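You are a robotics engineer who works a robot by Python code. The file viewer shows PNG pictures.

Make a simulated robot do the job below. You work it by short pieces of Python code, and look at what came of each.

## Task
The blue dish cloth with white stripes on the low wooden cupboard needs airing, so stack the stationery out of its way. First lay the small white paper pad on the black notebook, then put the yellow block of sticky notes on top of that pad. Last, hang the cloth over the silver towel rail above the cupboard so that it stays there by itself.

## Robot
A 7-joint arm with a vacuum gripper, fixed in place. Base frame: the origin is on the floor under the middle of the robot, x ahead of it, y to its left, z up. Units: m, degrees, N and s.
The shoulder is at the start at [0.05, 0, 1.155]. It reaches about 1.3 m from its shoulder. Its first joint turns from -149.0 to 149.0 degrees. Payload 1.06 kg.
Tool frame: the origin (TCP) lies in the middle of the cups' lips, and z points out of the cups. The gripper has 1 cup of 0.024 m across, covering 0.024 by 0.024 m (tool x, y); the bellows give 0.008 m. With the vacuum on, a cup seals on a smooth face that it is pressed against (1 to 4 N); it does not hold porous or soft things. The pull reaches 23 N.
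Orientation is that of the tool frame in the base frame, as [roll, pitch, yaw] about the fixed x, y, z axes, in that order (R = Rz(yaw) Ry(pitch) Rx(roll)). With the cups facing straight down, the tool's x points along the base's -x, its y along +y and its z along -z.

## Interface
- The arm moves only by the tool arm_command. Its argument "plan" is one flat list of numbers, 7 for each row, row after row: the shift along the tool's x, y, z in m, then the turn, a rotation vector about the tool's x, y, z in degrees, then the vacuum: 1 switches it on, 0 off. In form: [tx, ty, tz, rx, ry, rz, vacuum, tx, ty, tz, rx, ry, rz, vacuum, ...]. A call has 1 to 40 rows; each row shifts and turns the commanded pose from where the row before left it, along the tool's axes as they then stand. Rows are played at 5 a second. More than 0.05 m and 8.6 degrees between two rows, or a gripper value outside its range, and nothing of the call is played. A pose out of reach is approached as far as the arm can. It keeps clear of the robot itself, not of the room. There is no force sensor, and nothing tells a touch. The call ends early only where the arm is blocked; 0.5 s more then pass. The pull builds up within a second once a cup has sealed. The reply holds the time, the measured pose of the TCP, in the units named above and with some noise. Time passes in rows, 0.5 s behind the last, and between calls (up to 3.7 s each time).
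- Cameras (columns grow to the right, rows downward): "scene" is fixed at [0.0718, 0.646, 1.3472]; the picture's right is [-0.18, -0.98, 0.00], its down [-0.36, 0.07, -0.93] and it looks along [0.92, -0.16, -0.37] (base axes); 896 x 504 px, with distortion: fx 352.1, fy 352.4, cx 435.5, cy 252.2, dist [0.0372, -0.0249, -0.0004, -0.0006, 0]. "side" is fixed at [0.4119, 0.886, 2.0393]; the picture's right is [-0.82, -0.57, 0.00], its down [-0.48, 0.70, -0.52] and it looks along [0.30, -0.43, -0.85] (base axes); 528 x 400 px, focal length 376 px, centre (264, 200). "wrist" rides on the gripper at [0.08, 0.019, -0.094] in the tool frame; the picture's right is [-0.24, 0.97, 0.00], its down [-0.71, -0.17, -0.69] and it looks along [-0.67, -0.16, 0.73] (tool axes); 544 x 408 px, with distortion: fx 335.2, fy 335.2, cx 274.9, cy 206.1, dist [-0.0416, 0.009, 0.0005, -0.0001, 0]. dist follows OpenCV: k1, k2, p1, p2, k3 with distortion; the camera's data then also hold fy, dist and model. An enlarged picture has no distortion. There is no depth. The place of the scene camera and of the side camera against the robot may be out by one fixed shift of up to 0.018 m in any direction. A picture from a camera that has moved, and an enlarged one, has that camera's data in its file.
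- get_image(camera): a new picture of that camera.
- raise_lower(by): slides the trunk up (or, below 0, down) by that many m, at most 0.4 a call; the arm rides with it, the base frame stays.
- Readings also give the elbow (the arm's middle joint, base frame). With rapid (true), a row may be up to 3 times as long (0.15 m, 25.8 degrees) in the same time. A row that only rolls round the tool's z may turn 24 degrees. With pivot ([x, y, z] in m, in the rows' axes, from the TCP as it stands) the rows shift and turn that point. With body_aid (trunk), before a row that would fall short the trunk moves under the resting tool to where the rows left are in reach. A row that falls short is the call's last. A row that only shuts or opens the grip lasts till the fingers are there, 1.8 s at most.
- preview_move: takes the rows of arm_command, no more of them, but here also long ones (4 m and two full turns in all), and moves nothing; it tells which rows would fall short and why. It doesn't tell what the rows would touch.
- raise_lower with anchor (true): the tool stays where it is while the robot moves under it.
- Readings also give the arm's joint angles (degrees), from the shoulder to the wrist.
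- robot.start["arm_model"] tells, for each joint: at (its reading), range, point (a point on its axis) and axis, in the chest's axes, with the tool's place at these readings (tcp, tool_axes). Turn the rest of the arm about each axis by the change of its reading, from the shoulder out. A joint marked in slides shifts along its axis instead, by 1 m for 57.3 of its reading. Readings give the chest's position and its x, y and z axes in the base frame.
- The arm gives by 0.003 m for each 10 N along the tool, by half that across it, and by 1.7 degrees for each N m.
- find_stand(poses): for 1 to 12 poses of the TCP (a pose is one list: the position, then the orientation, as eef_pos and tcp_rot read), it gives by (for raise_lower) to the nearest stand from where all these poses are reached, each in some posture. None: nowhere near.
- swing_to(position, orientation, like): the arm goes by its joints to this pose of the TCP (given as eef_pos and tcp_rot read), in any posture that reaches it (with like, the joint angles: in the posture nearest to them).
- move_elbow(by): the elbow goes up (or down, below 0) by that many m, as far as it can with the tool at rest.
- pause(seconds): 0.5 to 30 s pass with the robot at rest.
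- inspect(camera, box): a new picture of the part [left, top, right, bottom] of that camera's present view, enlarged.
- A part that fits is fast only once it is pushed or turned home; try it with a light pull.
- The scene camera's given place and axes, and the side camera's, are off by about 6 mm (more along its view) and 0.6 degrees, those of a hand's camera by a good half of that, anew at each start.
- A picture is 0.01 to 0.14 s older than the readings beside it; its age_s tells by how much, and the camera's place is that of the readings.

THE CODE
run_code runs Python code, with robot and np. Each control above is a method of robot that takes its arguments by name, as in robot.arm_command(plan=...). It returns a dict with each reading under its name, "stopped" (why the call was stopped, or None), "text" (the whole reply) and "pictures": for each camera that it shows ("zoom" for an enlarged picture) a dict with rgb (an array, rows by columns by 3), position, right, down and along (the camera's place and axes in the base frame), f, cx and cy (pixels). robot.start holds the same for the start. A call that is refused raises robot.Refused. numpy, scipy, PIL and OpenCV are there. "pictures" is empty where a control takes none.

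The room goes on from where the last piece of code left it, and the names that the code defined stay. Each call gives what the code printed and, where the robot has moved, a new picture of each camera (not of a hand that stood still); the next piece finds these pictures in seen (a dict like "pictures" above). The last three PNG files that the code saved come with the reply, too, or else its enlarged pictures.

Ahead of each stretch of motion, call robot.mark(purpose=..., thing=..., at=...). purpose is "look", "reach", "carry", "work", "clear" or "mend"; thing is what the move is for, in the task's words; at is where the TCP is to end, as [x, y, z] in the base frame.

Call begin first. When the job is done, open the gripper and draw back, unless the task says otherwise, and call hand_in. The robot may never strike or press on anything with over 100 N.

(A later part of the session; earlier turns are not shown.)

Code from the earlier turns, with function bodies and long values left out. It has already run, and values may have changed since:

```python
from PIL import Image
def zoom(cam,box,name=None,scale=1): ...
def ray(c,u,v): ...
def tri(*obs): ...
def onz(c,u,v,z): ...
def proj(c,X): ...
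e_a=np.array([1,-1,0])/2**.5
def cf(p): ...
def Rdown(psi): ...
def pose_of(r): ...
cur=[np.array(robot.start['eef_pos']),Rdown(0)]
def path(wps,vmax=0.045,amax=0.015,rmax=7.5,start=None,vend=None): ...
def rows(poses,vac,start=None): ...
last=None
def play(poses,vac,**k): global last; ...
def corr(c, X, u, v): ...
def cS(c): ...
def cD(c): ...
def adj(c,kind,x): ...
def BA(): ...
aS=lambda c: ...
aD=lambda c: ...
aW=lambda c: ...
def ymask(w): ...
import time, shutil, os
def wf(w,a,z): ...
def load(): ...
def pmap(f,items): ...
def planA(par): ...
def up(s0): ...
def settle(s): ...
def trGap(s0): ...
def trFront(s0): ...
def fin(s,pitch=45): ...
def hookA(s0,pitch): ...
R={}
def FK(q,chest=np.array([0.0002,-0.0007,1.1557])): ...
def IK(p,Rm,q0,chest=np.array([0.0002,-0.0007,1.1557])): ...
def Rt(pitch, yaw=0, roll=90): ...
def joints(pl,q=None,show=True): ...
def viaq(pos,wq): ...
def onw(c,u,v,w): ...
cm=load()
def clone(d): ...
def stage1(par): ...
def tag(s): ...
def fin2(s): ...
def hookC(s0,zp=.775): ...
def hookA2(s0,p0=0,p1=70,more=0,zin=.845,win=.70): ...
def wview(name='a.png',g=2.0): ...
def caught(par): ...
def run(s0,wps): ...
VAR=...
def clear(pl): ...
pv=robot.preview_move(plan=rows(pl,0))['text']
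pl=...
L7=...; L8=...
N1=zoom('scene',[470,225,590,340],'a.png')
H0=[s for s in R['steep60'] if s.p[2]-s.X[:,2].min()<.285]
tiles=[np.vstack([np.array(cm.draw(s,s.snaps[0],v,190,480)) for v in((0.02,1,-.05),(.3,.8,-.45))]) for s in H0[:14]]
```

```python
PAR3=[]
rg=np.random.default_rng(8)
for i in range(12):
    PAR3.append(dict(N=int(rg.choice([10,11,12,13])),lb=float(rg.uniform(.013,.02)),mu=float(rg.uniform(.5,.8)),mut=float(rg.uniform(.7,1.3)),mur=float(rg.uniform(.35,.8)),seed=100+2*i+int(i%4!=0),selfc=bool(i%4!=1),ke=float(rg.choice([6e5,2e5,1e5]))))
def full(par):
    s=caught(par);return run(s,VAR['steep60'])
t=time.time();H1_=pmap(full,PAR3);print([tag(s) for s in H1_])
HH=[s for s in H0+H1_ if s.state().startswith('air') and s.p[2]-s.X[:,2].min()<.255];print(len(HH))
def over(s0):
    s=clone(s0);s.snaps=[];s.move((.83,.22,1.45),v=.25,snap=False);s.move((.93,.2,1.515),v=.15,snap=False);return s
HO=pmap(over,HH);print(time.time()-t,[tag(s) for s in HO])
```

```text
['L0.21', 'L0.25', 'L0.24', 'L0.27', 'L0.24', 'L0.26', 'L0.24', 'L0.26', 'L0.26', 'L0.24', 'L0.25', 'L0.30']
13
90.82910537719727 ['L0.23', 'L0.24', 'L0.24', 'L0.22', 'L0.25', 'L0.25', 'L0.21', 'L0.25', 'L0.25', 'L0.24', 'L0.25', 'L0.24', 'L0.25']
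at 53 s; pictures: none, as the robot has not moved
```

```python
def trans(s0,wps):
    s=clone(s0);s.snaps=[]
    for w,z,p in wps:s.move((w,.2,z),cm.U(p),v=.12)
    s.move(s.p,T=1.0);return s
def tag2(s):
    X=s.X
    if X[:,2].min()<.9:return 'FELL'
    if s.tool(s.Ss@X)[0].min()<.004:return 'TOOL'
    b=X[:,0]>.982
    return '%d/%d(%d,%d)'%(100*b.mean(),100*(~b).mean(),100*(1.2435-X[b,2].min()) if b.any() else 0,100*(1.2435-X[~b,2].min()) if (~b).any() else 0)
TV={'axial':[(1.015,1.51,60),(1.015,1.425,60),(.975,1.355,60),(.935,1.285,60),(.90,1.20,60),(.84,1.08,50)],
'flat':[(1.025,1.51,55),(1.025,1.38,35),(.99,1.32,25),(.94,1.27,20),(.92,1.20,0),(.87,1.15,-20),(.80,1.15,-20)]}
t=time.time()
for nm,w in TV.items():
    R[nm]=pmap(lambda s:trans(s,w),HO);print(nm,round(time.time()-t),[tag2(s) for s in R[nm]])
cm.sheet(R['axial'][:8],'a.png',views=((0.02,1,-.05),),size=170);cm.sheet(R['flat'][:8],'b.png',views=((0.02,1,-.05),),size=170)
```

```text
axial 61 ['40/59(12,17)', '45/54(14,11)', '48/51(13,12)', 'FELL', '52/47(12,14)', 'FELL', 'FELL', '36/64(14,18)', '34/65(16,21)', '43/56(15,15)', '44/56(11,15)', 'FELL', 'FELL']
flat 116 ['FELL', 'FELL', '56/43(18,17)', 'FELL', '47/52(14,12)', 'FELL', '54/45(13,10)', 'FELL', 'FELL', 'FELL', 'FELL', 'FELL', '65/34(19,8)']
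at 53 s; pictures: a.png, b.png
```

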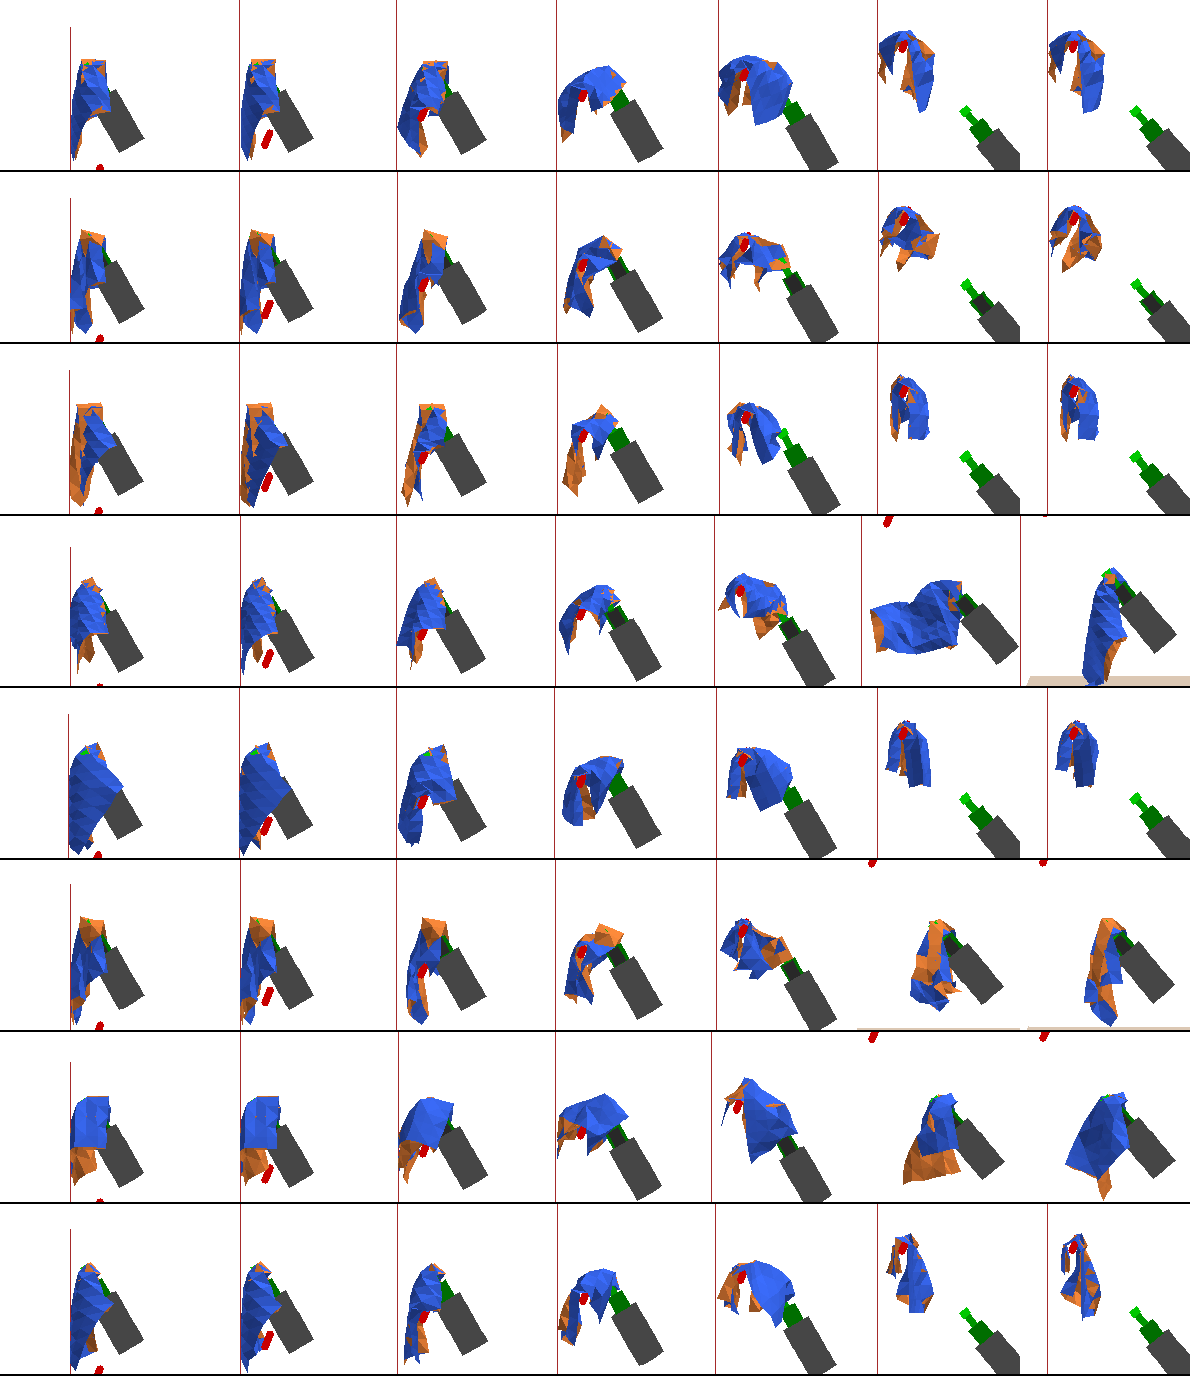

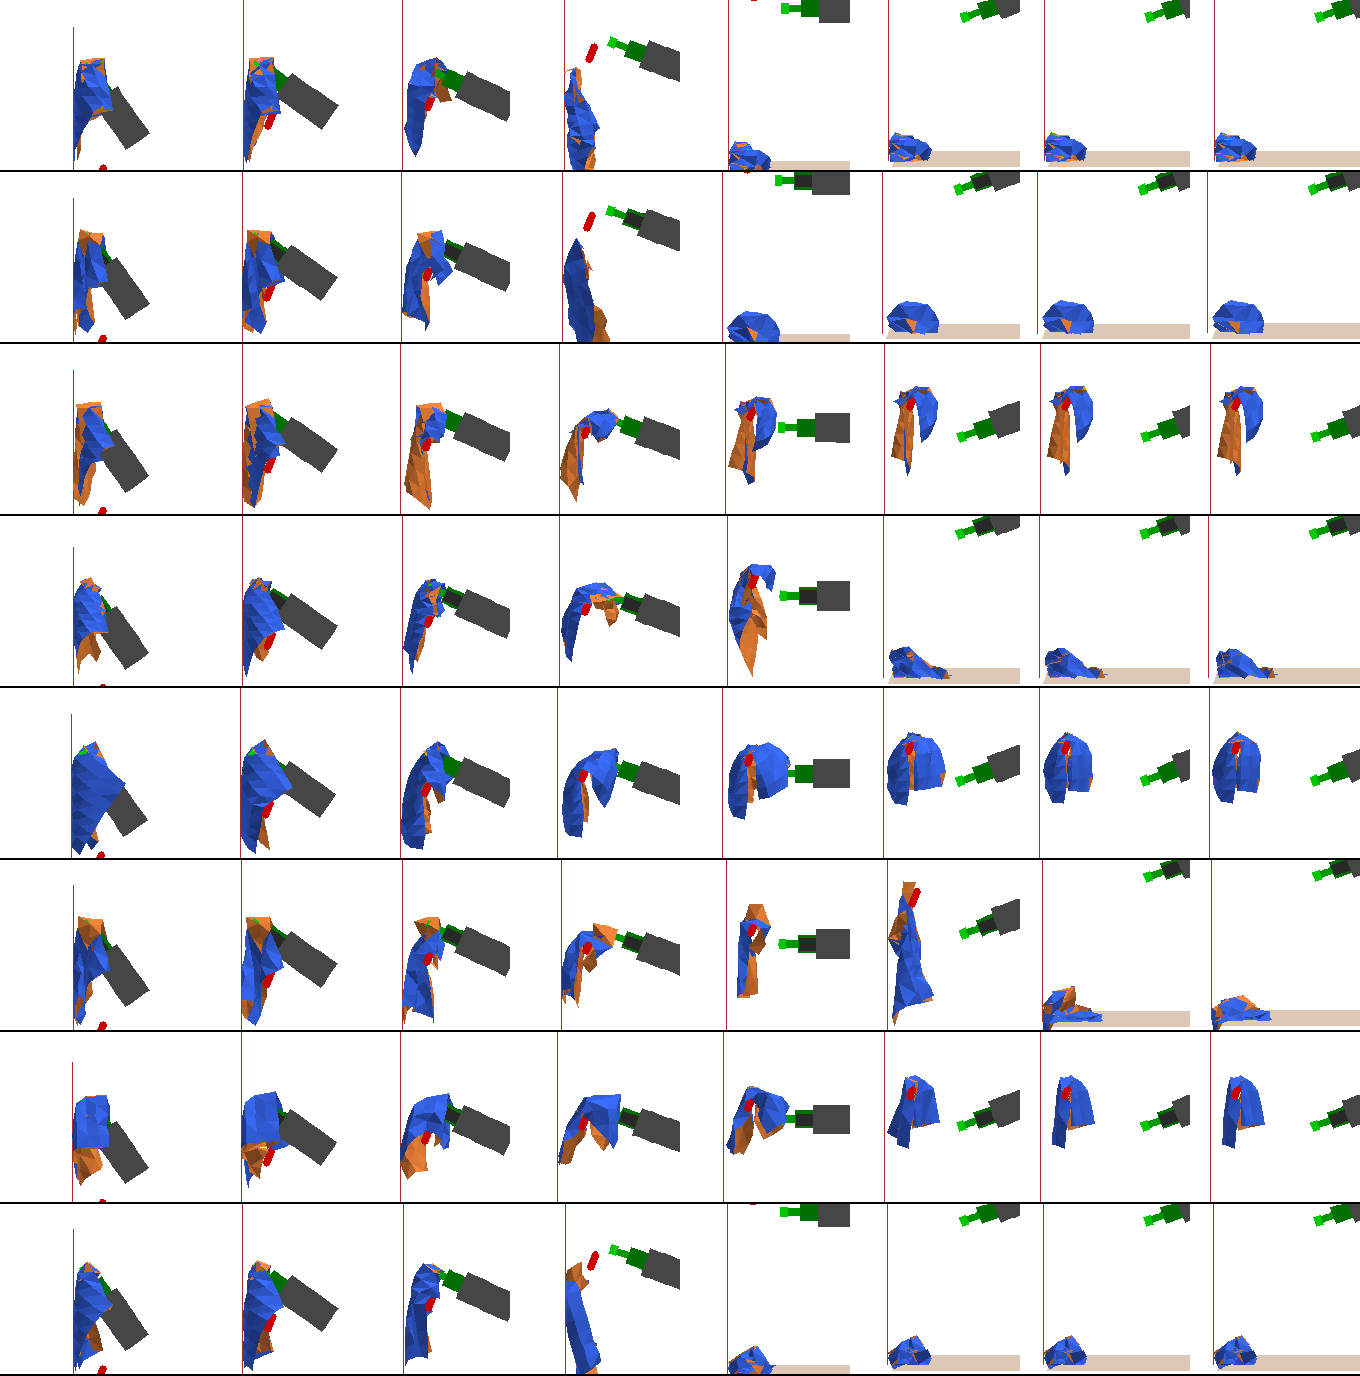

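```python
def pre(s0):
    s=clone(s0);s.snaps=[]
    for w,z,p in [(1.015,1.51,60),(1.015,1.425,60),(.975,1.355,60)]:s.move((w,.2,z),cm.U(p),v=.12,snap=False)
    return s
HP=pmap(pre,HO)
TV2={'b':[(.935,1.285,60),(.935,1.225,55),(.94,1.205,0),(.93,1.18,-35),(.83,1.17,-35)],
'c':[(.935,1.285,60),(.925,1.245,50),(.93,1.225,0),(.90,1.20,-25),(.81,1.18,-25)],
'd':[(.94,1.29,60),(.945,1.22,60),(.955,1.18,50),(.955,1.14,10),(.93,1.08,0),(.84,1.08,0)],
'e':[(.935,1.285,60),(.925,1.23,55),(.935,1.19,30),(.935,1.16,-10),(.90,1.12,-20),(.82,1.12,-20)]}
t=time.time()
for nm,w in TV2.items():
    R[nm]=pmap(lambda s:trans(s,w),HP);print(nm,round(time.time()-t),[tag2(s) for s in R[nm]])
cm.sheet(R['b'][:8],'a.png',views=((0.02,1,-.05),),size=170);cm.sheet(R['e'][:8],'b.png',views=((0.02,1,-.05),),size=170)
```

```text
b 51 ['47/52(11,10)', '48/51(13,10)', '58/41(15,9)', 'FELL', '47/52(11,13)', 'FELL', 'FELL', '45/55(13,15)', '34/65(20,20)', '50/50(14,11)', '48/52(13,11)', 'FELL', 'TOOL']
c 96 ['39/60(19,16)', '48/51(12,13)', '56/43(15,10)', 'FELL', '50/49(11,13)', '42/57(14,16)', 'FELL', '43/56(13,15)', '43/56(12,15)', '49/51(14,11)', '50/50(12,12)', 'FELL', 'TOOL']
d 143 ['45/54(12,16)', '47/52(12,13)', '57/42(17,15)', 'FELL', '47/52(11,13)', 'FELL', 'FELL', '42/57(11,15)', '53/46(15,14)', '49/51(14,11)', '54/46(14,11)', 'FELL', 'TOOL']
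e 189 ['44/55(11,12)', '51/48(13,11)', '57/42(15,10)', 'FELL', '48/51(12,14)', 'FELL', 'FELL', '45/55(14,16)', '42/57(9,16)', '49/51(14,11)', '50/50(12,12)', 'FELL', 'TOOL']
at 53 s; pictures: a.png, b.png
```

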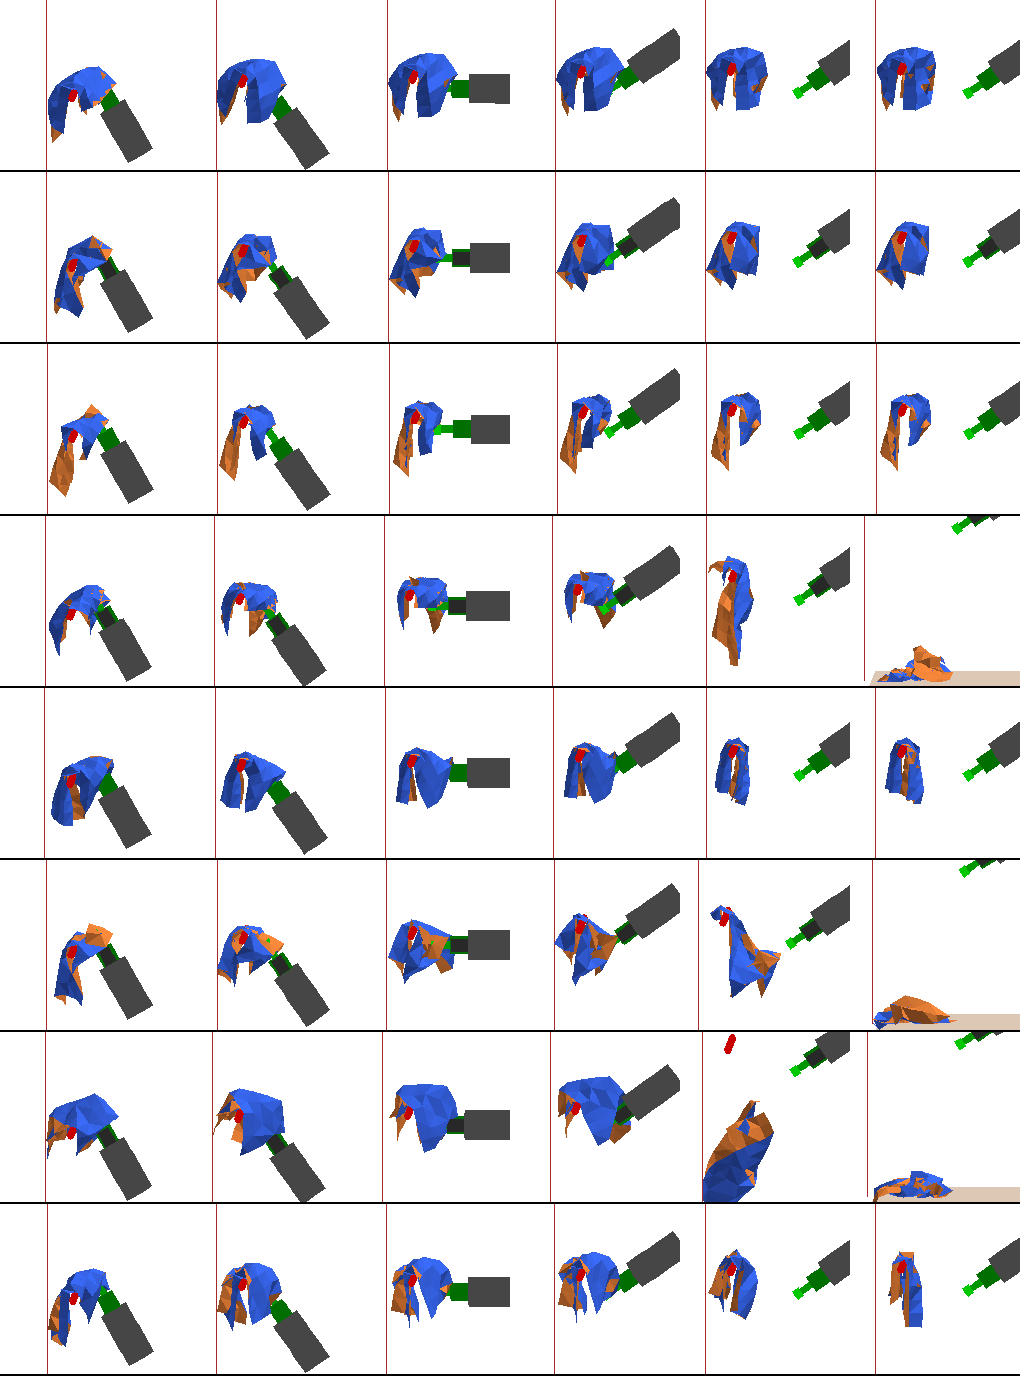

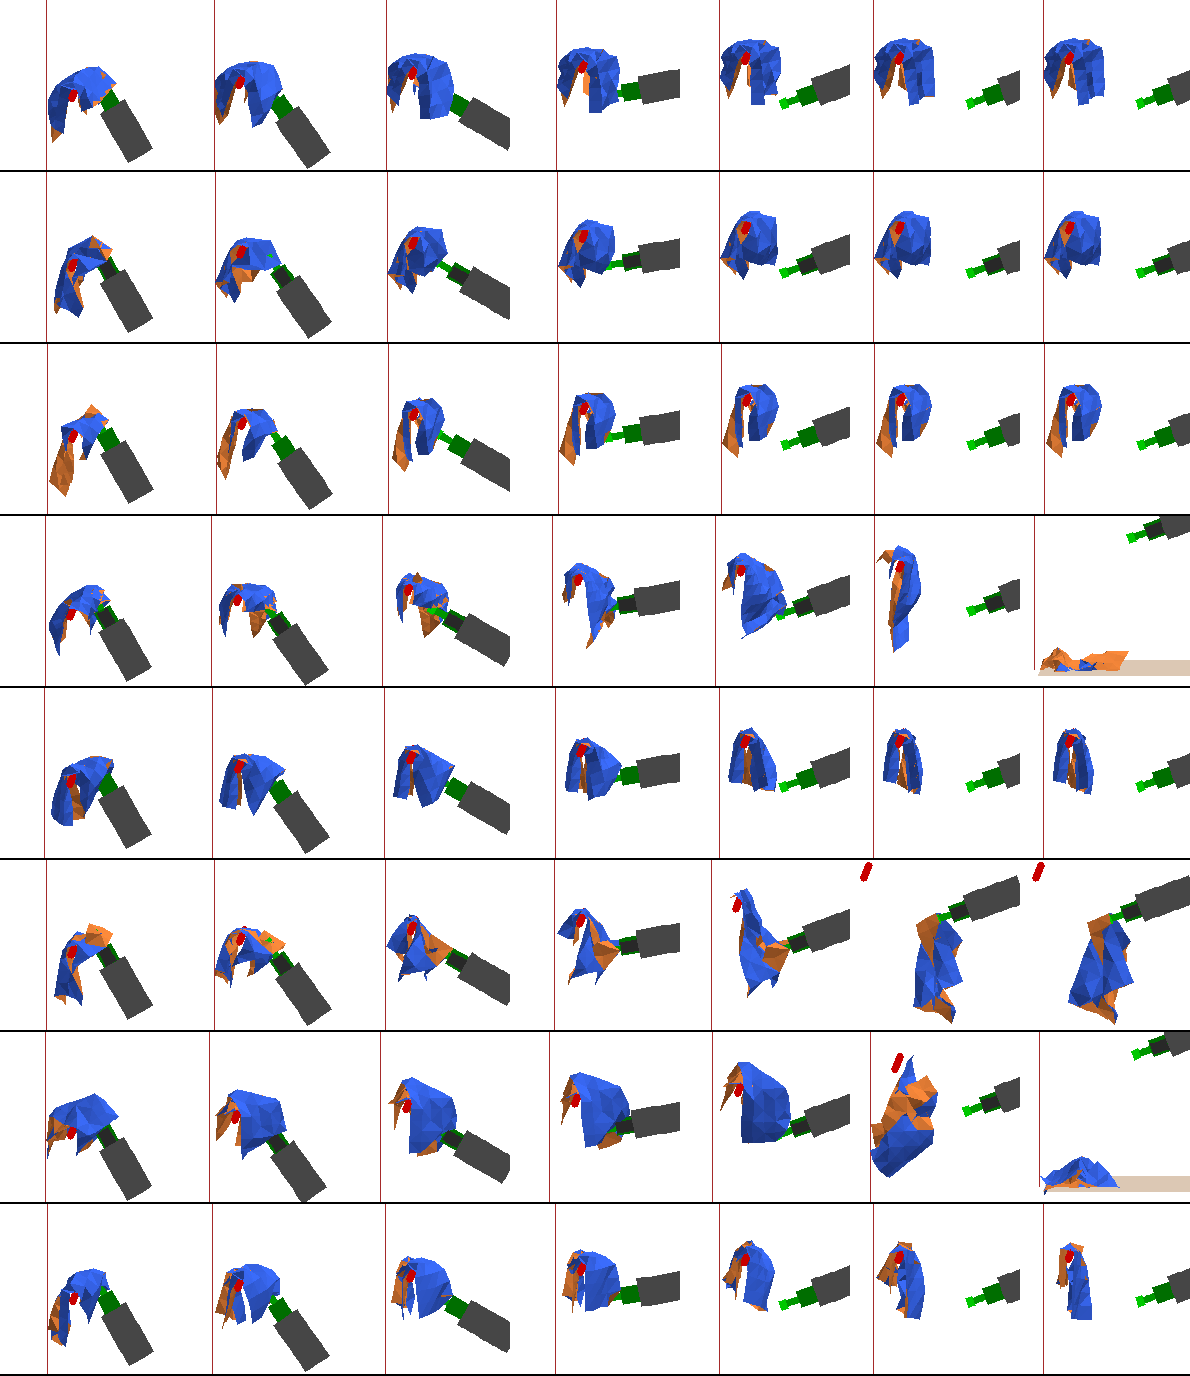

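```python
pl=path([(wf(0.815,0.275,1.28),Rt(60)),(wf(0.85,0.245,1.465),Rt(60)),(wf(0.91,0.235,1.505),Rt(60)),(wf(0.985,0.23,1.50),Rt(60))],vmax=0.028,amax=0.005,rmax=6)
print(len(pl),clear(pl),joints(pl,show=False)[-1])
pv=robot.preview_move(plan=rows(pl,0))['text'];print(pv)
if 'every row' in pv:
    robot.mark(purpose='carry',thing='blue dish cloth',at=[float(v) for v in pl[-1][0]])
    r=play(pl,0)
    L7=zoom('scene',[300,20,540,200],'b.png')
    L8=zoom('side',[110,120,270,270],'c.png',2)
```

```text
25 [0.0863 0.071  0.0813] [-32.1895 101.4373  12.7782  10.8851  -8.3872  49.4891 -73.3875]
every row is in reach
n 25 stopped None pos [0.8608 0.534  1.4995] err [ 0.0017  0.0001 -0.0005] ang 0.14 joints [-32.2, 101.4, 12.2, 11.5, -8.2, 49.6, -73.5] chest [0.0002, -0.0006, 1.1557]
at 59 s; pictures: scene, wrist, side, b.png, c.png
```

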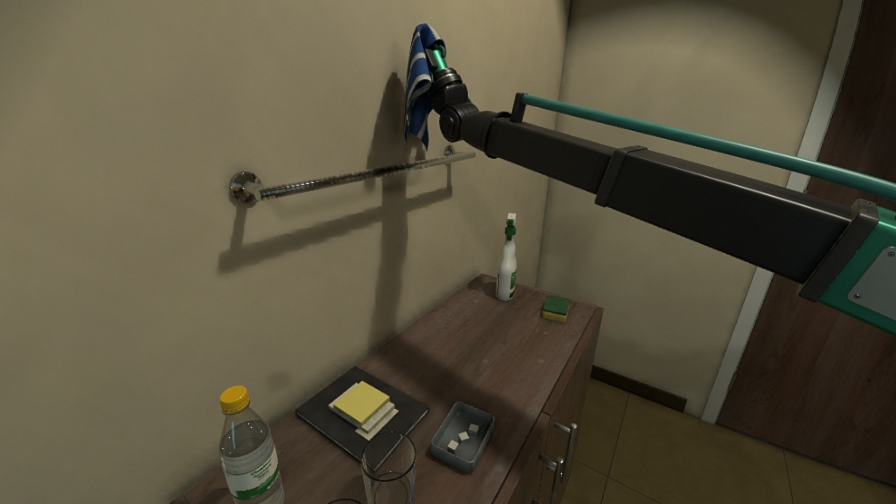

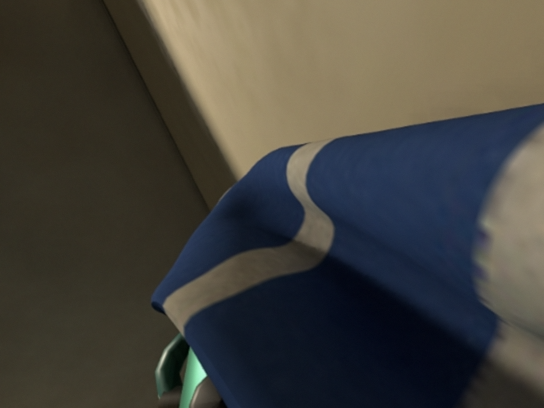

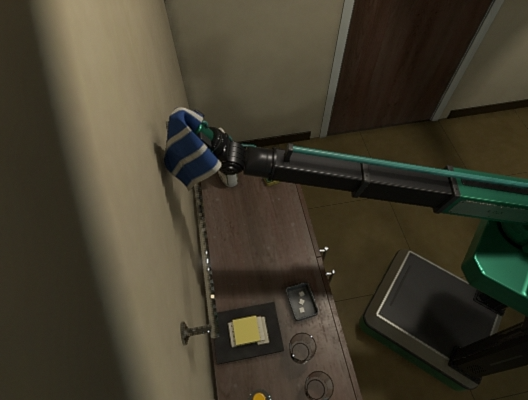

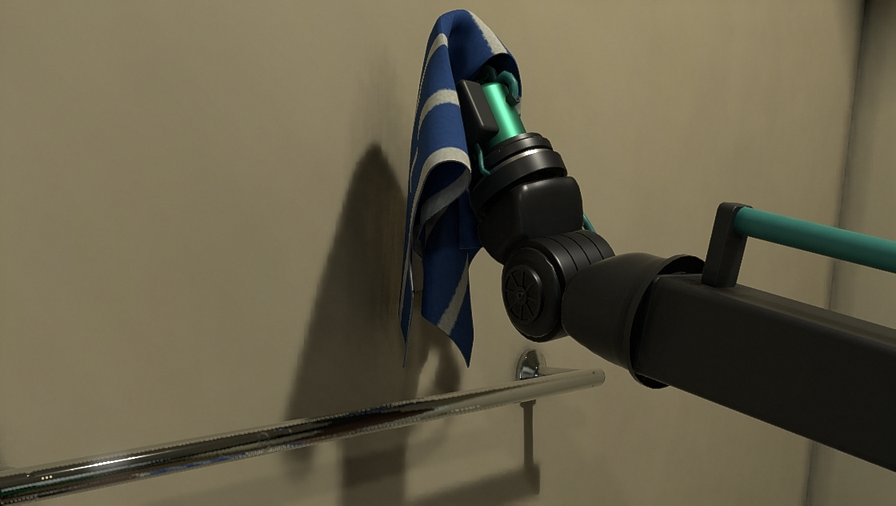

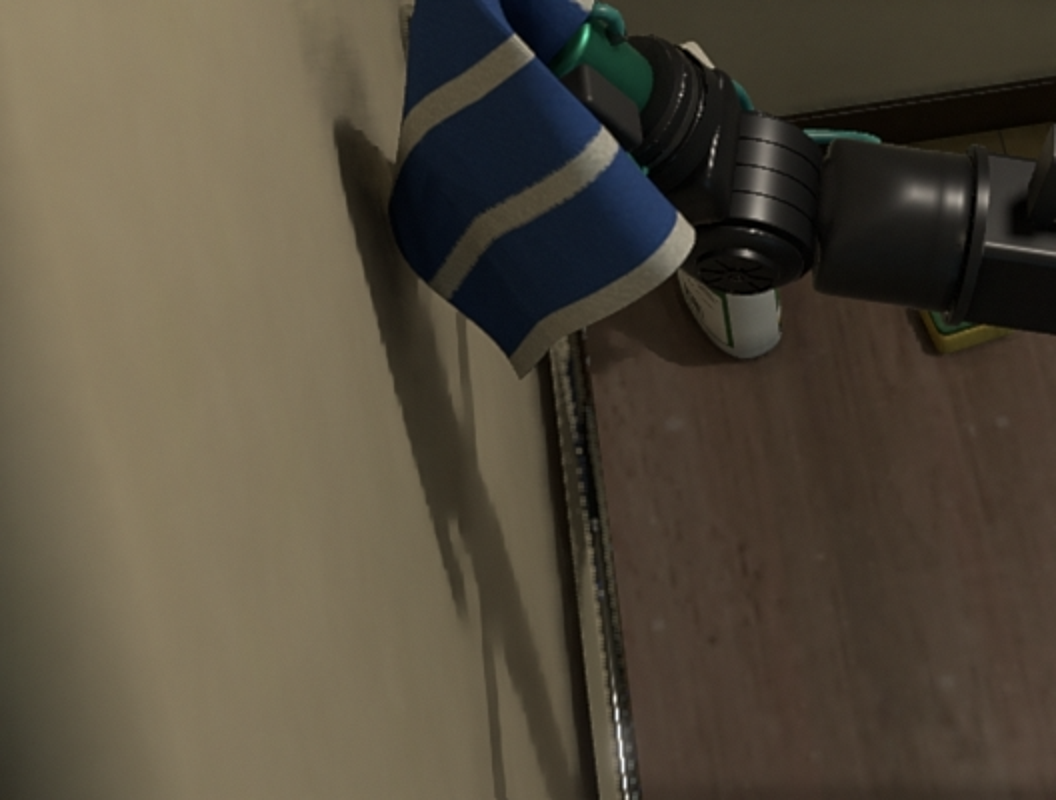

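```python
X,e=tri((aS(L7),404,369),(aD(L8),521/2,379/2));print('left corner',cf(X),e)
X,e=tri((aS(L7),469,160),(aD(L8),695/2,238/2));print('fold',cf(X),e)
def ona(c,u,v,a):
    p,d=ray(c,u,v);return cf(p+d*(a-p@e_a)/(d@e_a))
for a in(.25,.27,.29,.31):print('right corner',ona(aS(L7),469,369,a))
print('before',[ona(aS(N1),414,445,a) for a in(.33,.35,.37,.39)])
N3=zoom('scene',[375,15,495,165],'a.png');N4=zoom('side',[145,95,245,200],'b.png',2)
print(proj(aS(L7),cur[0]),proj(aD(L8),cur[0])*2)
```

```text
left corner [1.0034 0.1933 1.2713] [0.00090704103499222, 0.0009070410349921735]
fold [0.9136 0.1542 1.407 ] [0.000766384413604418, 0.0007663844136043717]
right corner [0.985  0.25   1.2673]
right corner [0.9995 0.27   1.2648]
right corner [1.0141 0.29   1.2622]
right corner [1.0286 0.31   1.2596]
before [array([0.7534, 0.33  , 0.8532]), array([0.7602, 0.35  , 0.8397]), array([0.7669, 0.37  , 0.8263]), array([0.7736, 0.39  , 0.8128])]
[450.0371  22.2851] [453.9135 -40.7787]
at 60 s; pictures: a.png, b.png
```

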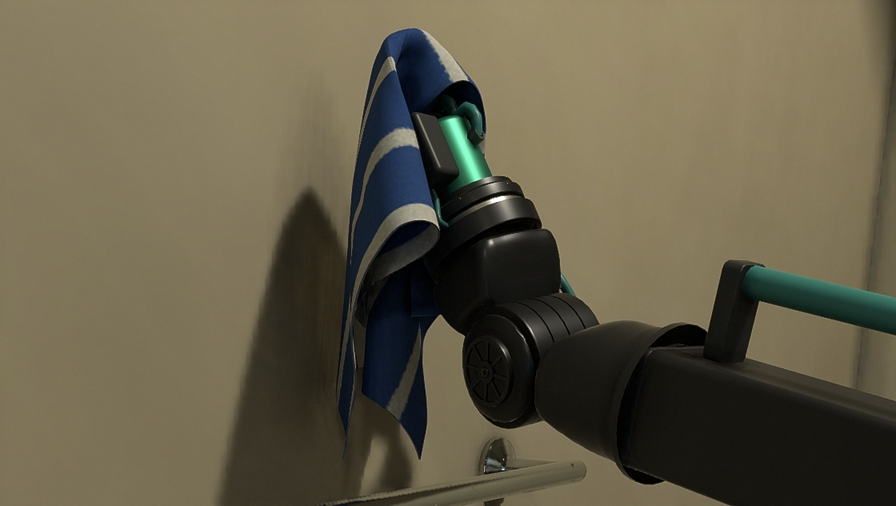

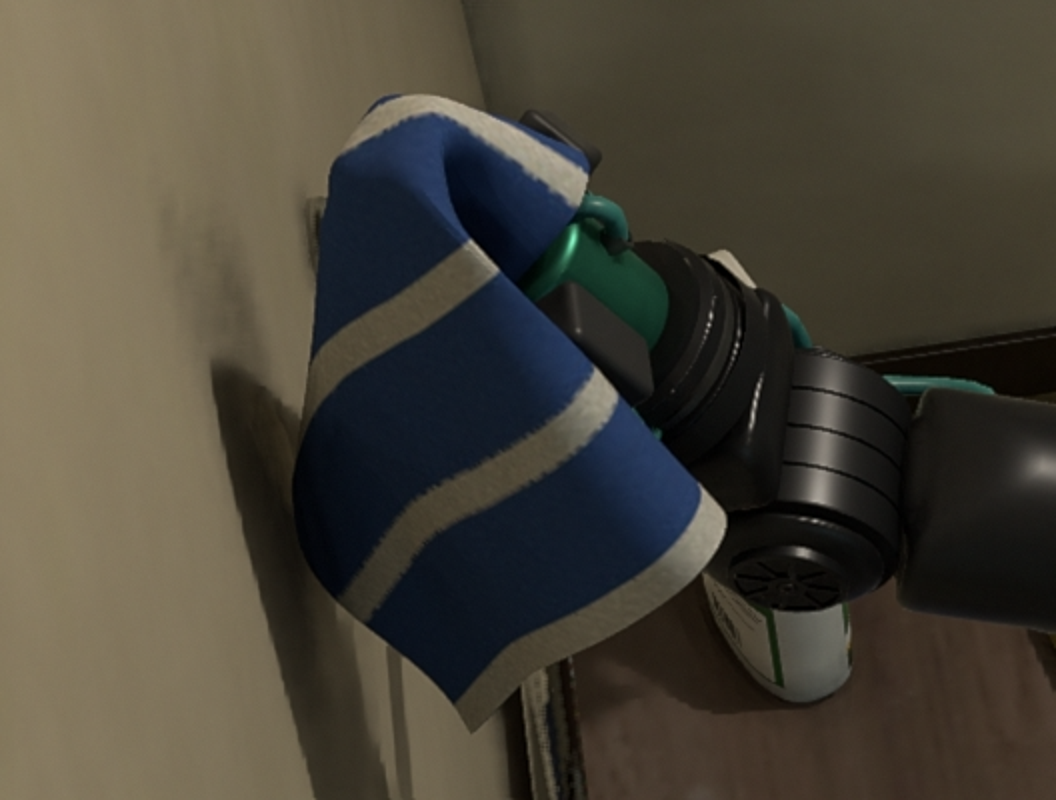

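```python
def hookpt(s):
    P=s.Ss@s.X;d=np.linalg.norm(P-(s.p+s.u*.003),axis=1);k=np.nonzero(d<.022)[0];return s.U[k][:,0].max() if len(k) else -1
print([round(hookpt(s),3) for s in HO])
def stage1b(par,extra):
    par=dict(par);ke=par.pop('ke',6e5);s=cm.Sim2(**par);s.ke=ke;s.prep();s.X[:,0]-=.06;s.X[:,1]+=.04;s.move(s.p,T=.1,snap=False)
    s.jump((.755,.31,.8035),(0,0,-1));s.setpin((0,0,1));s.move((.652-extra,.31,.8035),v=.1,snap=False);s.pin=None;s.move((.652,.31,.83),T=.6);return s
def full2(par):
    s=stage1b(par,.012);s.cam=bool(par['seed']%5<3);zl=s.X[np.abs(s.uv[:,1]-.15)<.03,2].min()
    s.jump((.616,.31,zl-.02),cm.U(0));s.move((.616,.31,.75),v=.08)
    return over(run(s,VAR['steep60']))
PAR4=[];rg=np.random.default_rng(18)
for i in range(18):
    PAR4.append(dict(N=int(rg.choice([10,11,12,13])),lb=float(rg.uniform(.011,.018)),mu=float(rg.uniform(.45,.8)),mut=float(rg.uniform(.7,1.3)),mur=float(rg.uniform(.35,.8)),seed=200+2*i+int(i%4!=0),selfc=bool(i%4!=1),ke=float(rg.choice([6e5,2e5,1e5]))))
t=time.time();H2=pmap(full2,PAR4);print(time.time()-t,[(tag(s),round(hookpt(s),3)) for s in H2])
HQ=[s for s in HO+H2 if s.state().startswith('air') and .215<s.p[2]-s.X[:,2].min()<.247];print(len(HQ))
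```

```text
[np.float64(0.128), np.float64(0.12), np.float64(0.12), np.float64(0.144), np.float64(0.112), np.float64(0.112), np.float64(0.143), np.float64(0.1), np.float64(0.112), np.float64(0.108), np.float64(0.117), np.float64(0.128), np.float64(0.12)]
139.3565125465393 [('L0.26', np.float64(0.038)), ('L0.22', np.float64(0.143)), ('L0.23', np.float64(0.131)), ('L0.23', np.float64(0.135)), ('L0.23', np.float64(0.123)), ('L0.25', np.float64(0.112)), ('L0.24', np.float64(0.117)), ('L0.27', np.float64(0.09)), ('L0.28', np.float64(0.068)), ('L0.24', np.float64(0.125)), ('L0.26', np.float64(0.095)), ('L0.25', np.float64(0.1)), ('L0.24', np.float64(0.12)), ('L0.23', np.float64(0.143)), ('L0.28', -1), ('L0.25', np.float64(0.12)), ('L0.24', np.float64(0.12)), ('L0.22', np.float64(0.142))]
19
at 60 s; pictures: none, as the robot has not moved
```

```python
def pre2(s0):
    s=clone(s0);s.snaps=[]
    for w,z,p in [(1.022,1.50,60),(1.022,1.43,55)]:s.move((w,.2,z),cm.U(p),v=.12,snap=False)
    return s
t=time.time();HP2=pmap(pre2,HQ)
TV3={'p50':[(1.01,1.375,50),(.975,1.325,50),(.935,1.275,50),(.925,1.24,45),(.93,1.22,0),(.90,1.19,-25),(.81,1.17,-25)],
'p40':[(1.018,1.35,40),(.985,1.315,40),(.94,1.275,45),(.925,1.24,45),(.93,1.22,0),(.90,1.19,-25),(.81,1.17,-25)],
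'p32':[(1.022,1.335,32),(.99,1.30,32),(.95,1.275,45),(.93,1.24,50),(.93,1.22,0),(.90,1.19,-25),(.81,1.17,-25)]}
for nm,w in TV3.items():
    R[nm]=pmap(lambda s:trans(s,w),HP2);print(nm,round(time.time()-t),[tag2(s) for s in R[nm]])
cm.sheet(R['p40'][:8],'a.png',views=((0.02,1,-.05),),size=160);cm.sheet(R['p40'][8:16],'b.png',views=((0.02,1,-.05),),size=160)
```

```text
p50 88 ['46/53(11,14)', '48/51(12,13)', '59/40(16,15)', 'FELL', '48/52(14,11)', '55/45(15,12)', 'FELL', '55/44(15,12)', '57/42(14,8)', 'FELL', 'FELL', '49/50(12,8)', '84/16(24,26)', '55/45(13,13)', '63/36(16,11)', '57/42(13,8)', '45/54(12,13)', '47/52(12,12)', 'FELL']
p40 166 ['FELL', 'FELL', 'FELL', 'FELL', '60/40(18,16)', '47/53(13,14)', 'FELL', '64/35(14,12)', 'FELL', 'FELL', 'FELL', 'FELL', 'FELL', '48/52(12,12)', '62/37(12,5)', '64/35(17,9)', '60/39(13,11)', '56/43(16,14)', '48/52(11,17)']
p32 241 ['FELL', 'FELL', 'FELL', 'FELL', '56/43(18,15)', 'FELL', 'FELL', 'FELL', 'FELL', 'FELL', 'FELL', 'FELL', 'FELL', 'FELL', 'FELL', 'FELL', 'FELL', '59/40(16,14)', '45/55(11,15)']
at 60 s; pictures: a.png, b.png
```

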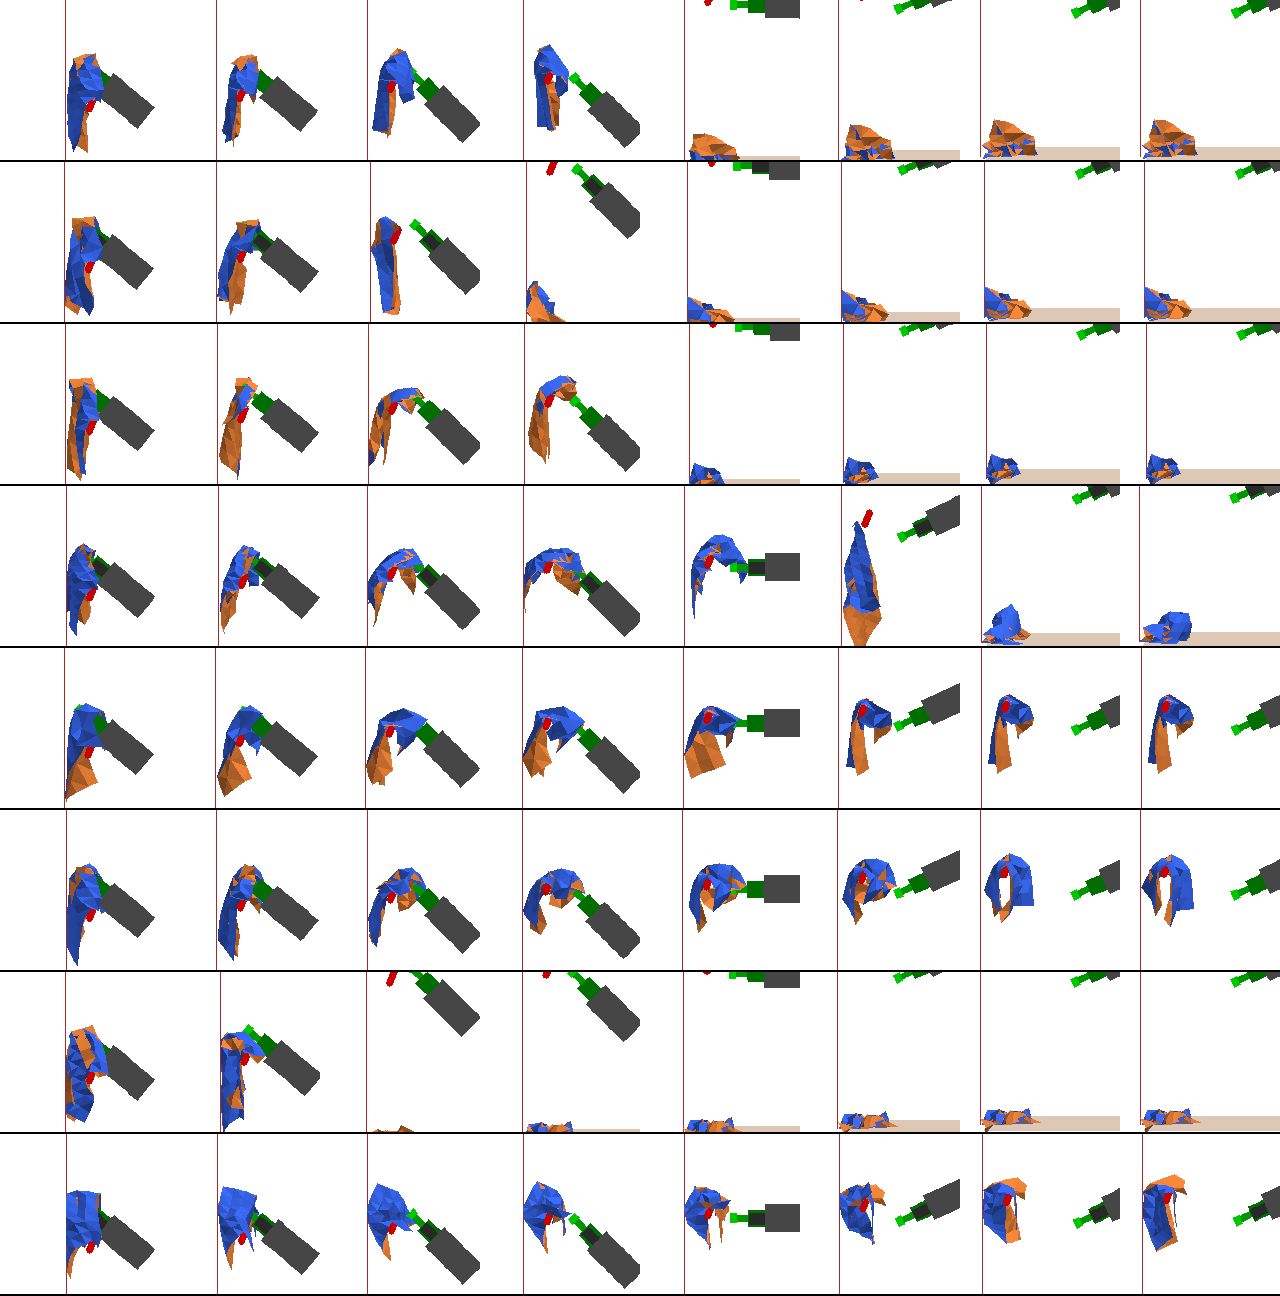

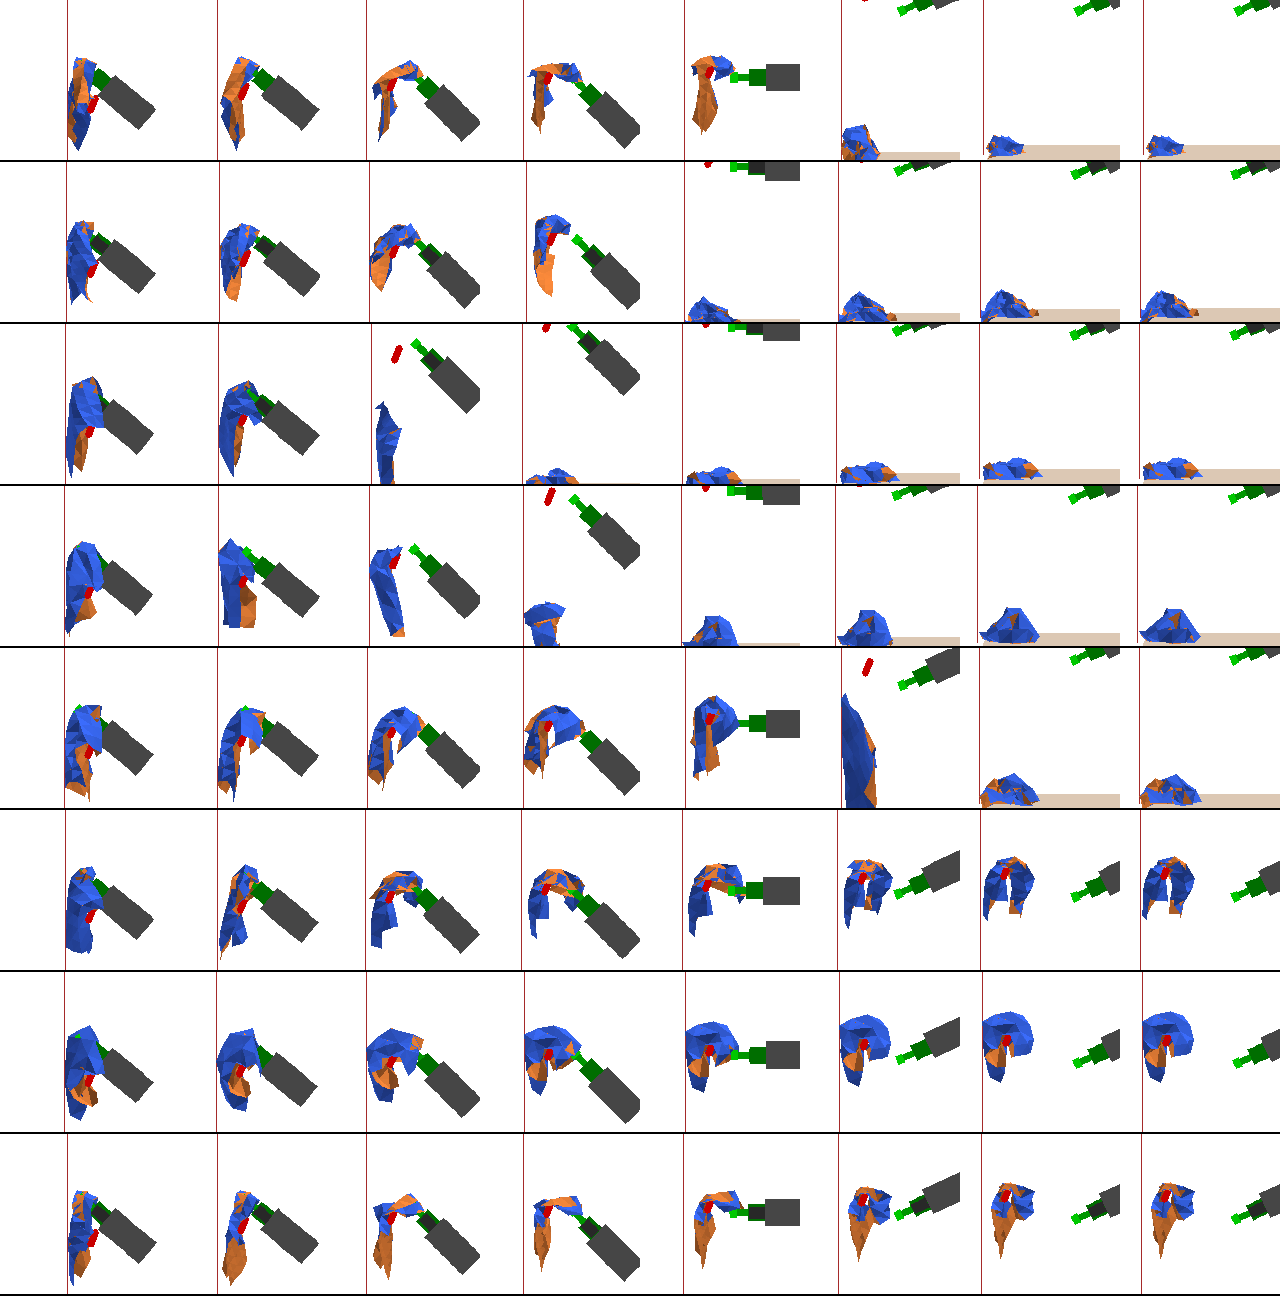

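```python
def pre3(s0):
    s=clone(s0);s.snaps=[]
    for w,z,p in [(1.012,1.50,60),(1.012,1.425,60),(.975,1.355,60),(.935,1.29,60)]:s.move((w,.2,z),cm.U(p),v=.1,snap=False)
    s.move(s.p,T=.3);return s
t=time.time();HP3=pmap(pre3,HQ);print([int(100*(s.X[:,0]>.982).mean()) for s in HP3])
TV4={'c':[(.925,1.245,52),(.93,1.225,0),(.90,1.20,-25),(.81,1.18,-25)],
'ax':[(.915,1.24,60),(.905,1.20,55),(.90,1.17,20),(.88,1.13,-10),(.80,1.12,-10)],
'tight':[(.935,1.255,50),(.94,1.245,0),(.93,1.235,-40),(.86,1.27,-40)]}
for nm,w in TV4.items():
    R[nm]=pmap(lambda s:trans(s,w),HP3);print(nm,round(time.time()-t),[tag2(s) for s in R[nm]])
tiles=[np.array(cm.draw(s,s.snaps[-1],(0.02,1,-.05),200,600)) for s in HP3]+[np.full((200,200,3),255,np.uint8)]*2
Image.fromarray(np.vstack([np.hstack(tiles[i*7:i*7+7]) for i in range(3)])).save('a.png')
```

```text
[43, 47, 51, 40, 51, 50, 42, 46, 44, 56, 48, 50, 52, 31, 53, 50, 49, 51, 55]
c 107 ['44/55(11,13)', '53/46(13,7)', '50/49(14,12)', '40/59(16,18)', '51/49(11,10)', '51/49(13,12)', '46/53(13,13)', 'FELL', '43/56(11,15)', '60/39(11,11)', '50/49(17,12)', '50/49(11,9)', '43/56(12,15)', 'FELL', '41/58(13,13)', '54/45(14,12)', '46/53(12,14)', '36/63(8,16)', '51/49(14,14)']
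ax 164 ['46/53(11,13)', '49/50(12,9)', '45/54(13,16)', 'FELL', '47/53(8,15)', '47/53(11,13)', 'FELL', 'FELL', 'FELL', 'FELL', '51/48(14,11)', '50/49(11,10)', '37/63(18,18)', 'FELL', 'FELL', '45/54(10,15)', 'FELL', 'FELL', 'FELL']
tight 214 ['49/50(11,12)', '57/42(16,14)', '47/52(13,16)', '43/56(14,12)', 'FELL', 'FELL', '52/47(18,13)', '45/54(9,13)', '48/51(14,14)', '59/40(11,11)', '48/51(14,12)', '52/47(12,7)', '49/51(11,13)', 'FELL', 'FELL', '52/47(14,11)', '57/42(14,12)', '41/58(19,20)', 'FELL']
at 60 s; pictures: a.png
```

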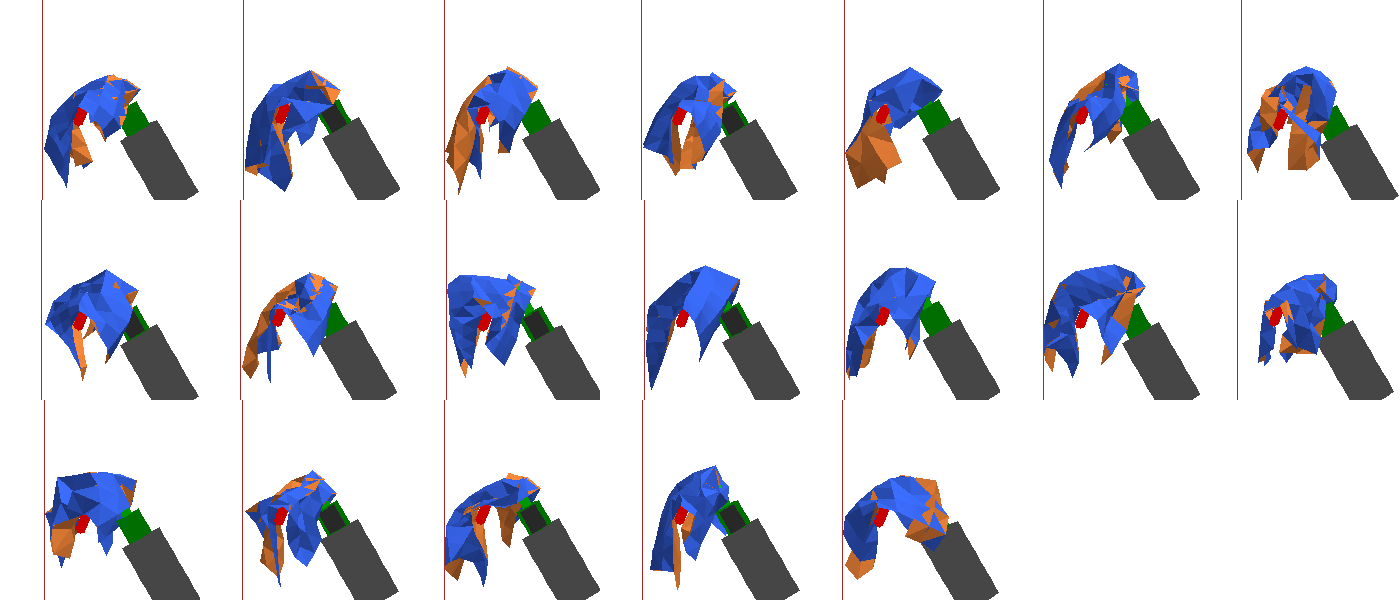

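```python
pl=path([(wf(1.012,0.23,1.495),Rt(60)),(wf(1.015,0.23,1.47),Rt(60)),(wf(1.013,0.23,1.43),Rt(60))],vmax=0.014,amax=0.005,rmax=6)
print(len(pl),clear(pl))
robot.mark(purpose='carry',thing='blue dish cloth',at=[float(v) for v in pl[-1][0]])
r=play(pl,0)
L7=zoom('scene',[340,40,500,200],'b.png')
L8=zoom('side',[135,110,255,220],'c.png',2)
```

```text
9 [0.4219 0.041  0.0203]
n 9 stopped None pos [0.8798 0.5528 1.4312] err [ 0.0009 -0.0009  0.0012] ang 0.14 joints [-32.6, 96.8, 12.6, 12.0, -7.4, 54.1, -74.9] chest [0.0002, -0.0006, 1.1557]
at 63 s; pictures: scene, wrist, side, b.png, c.png
```

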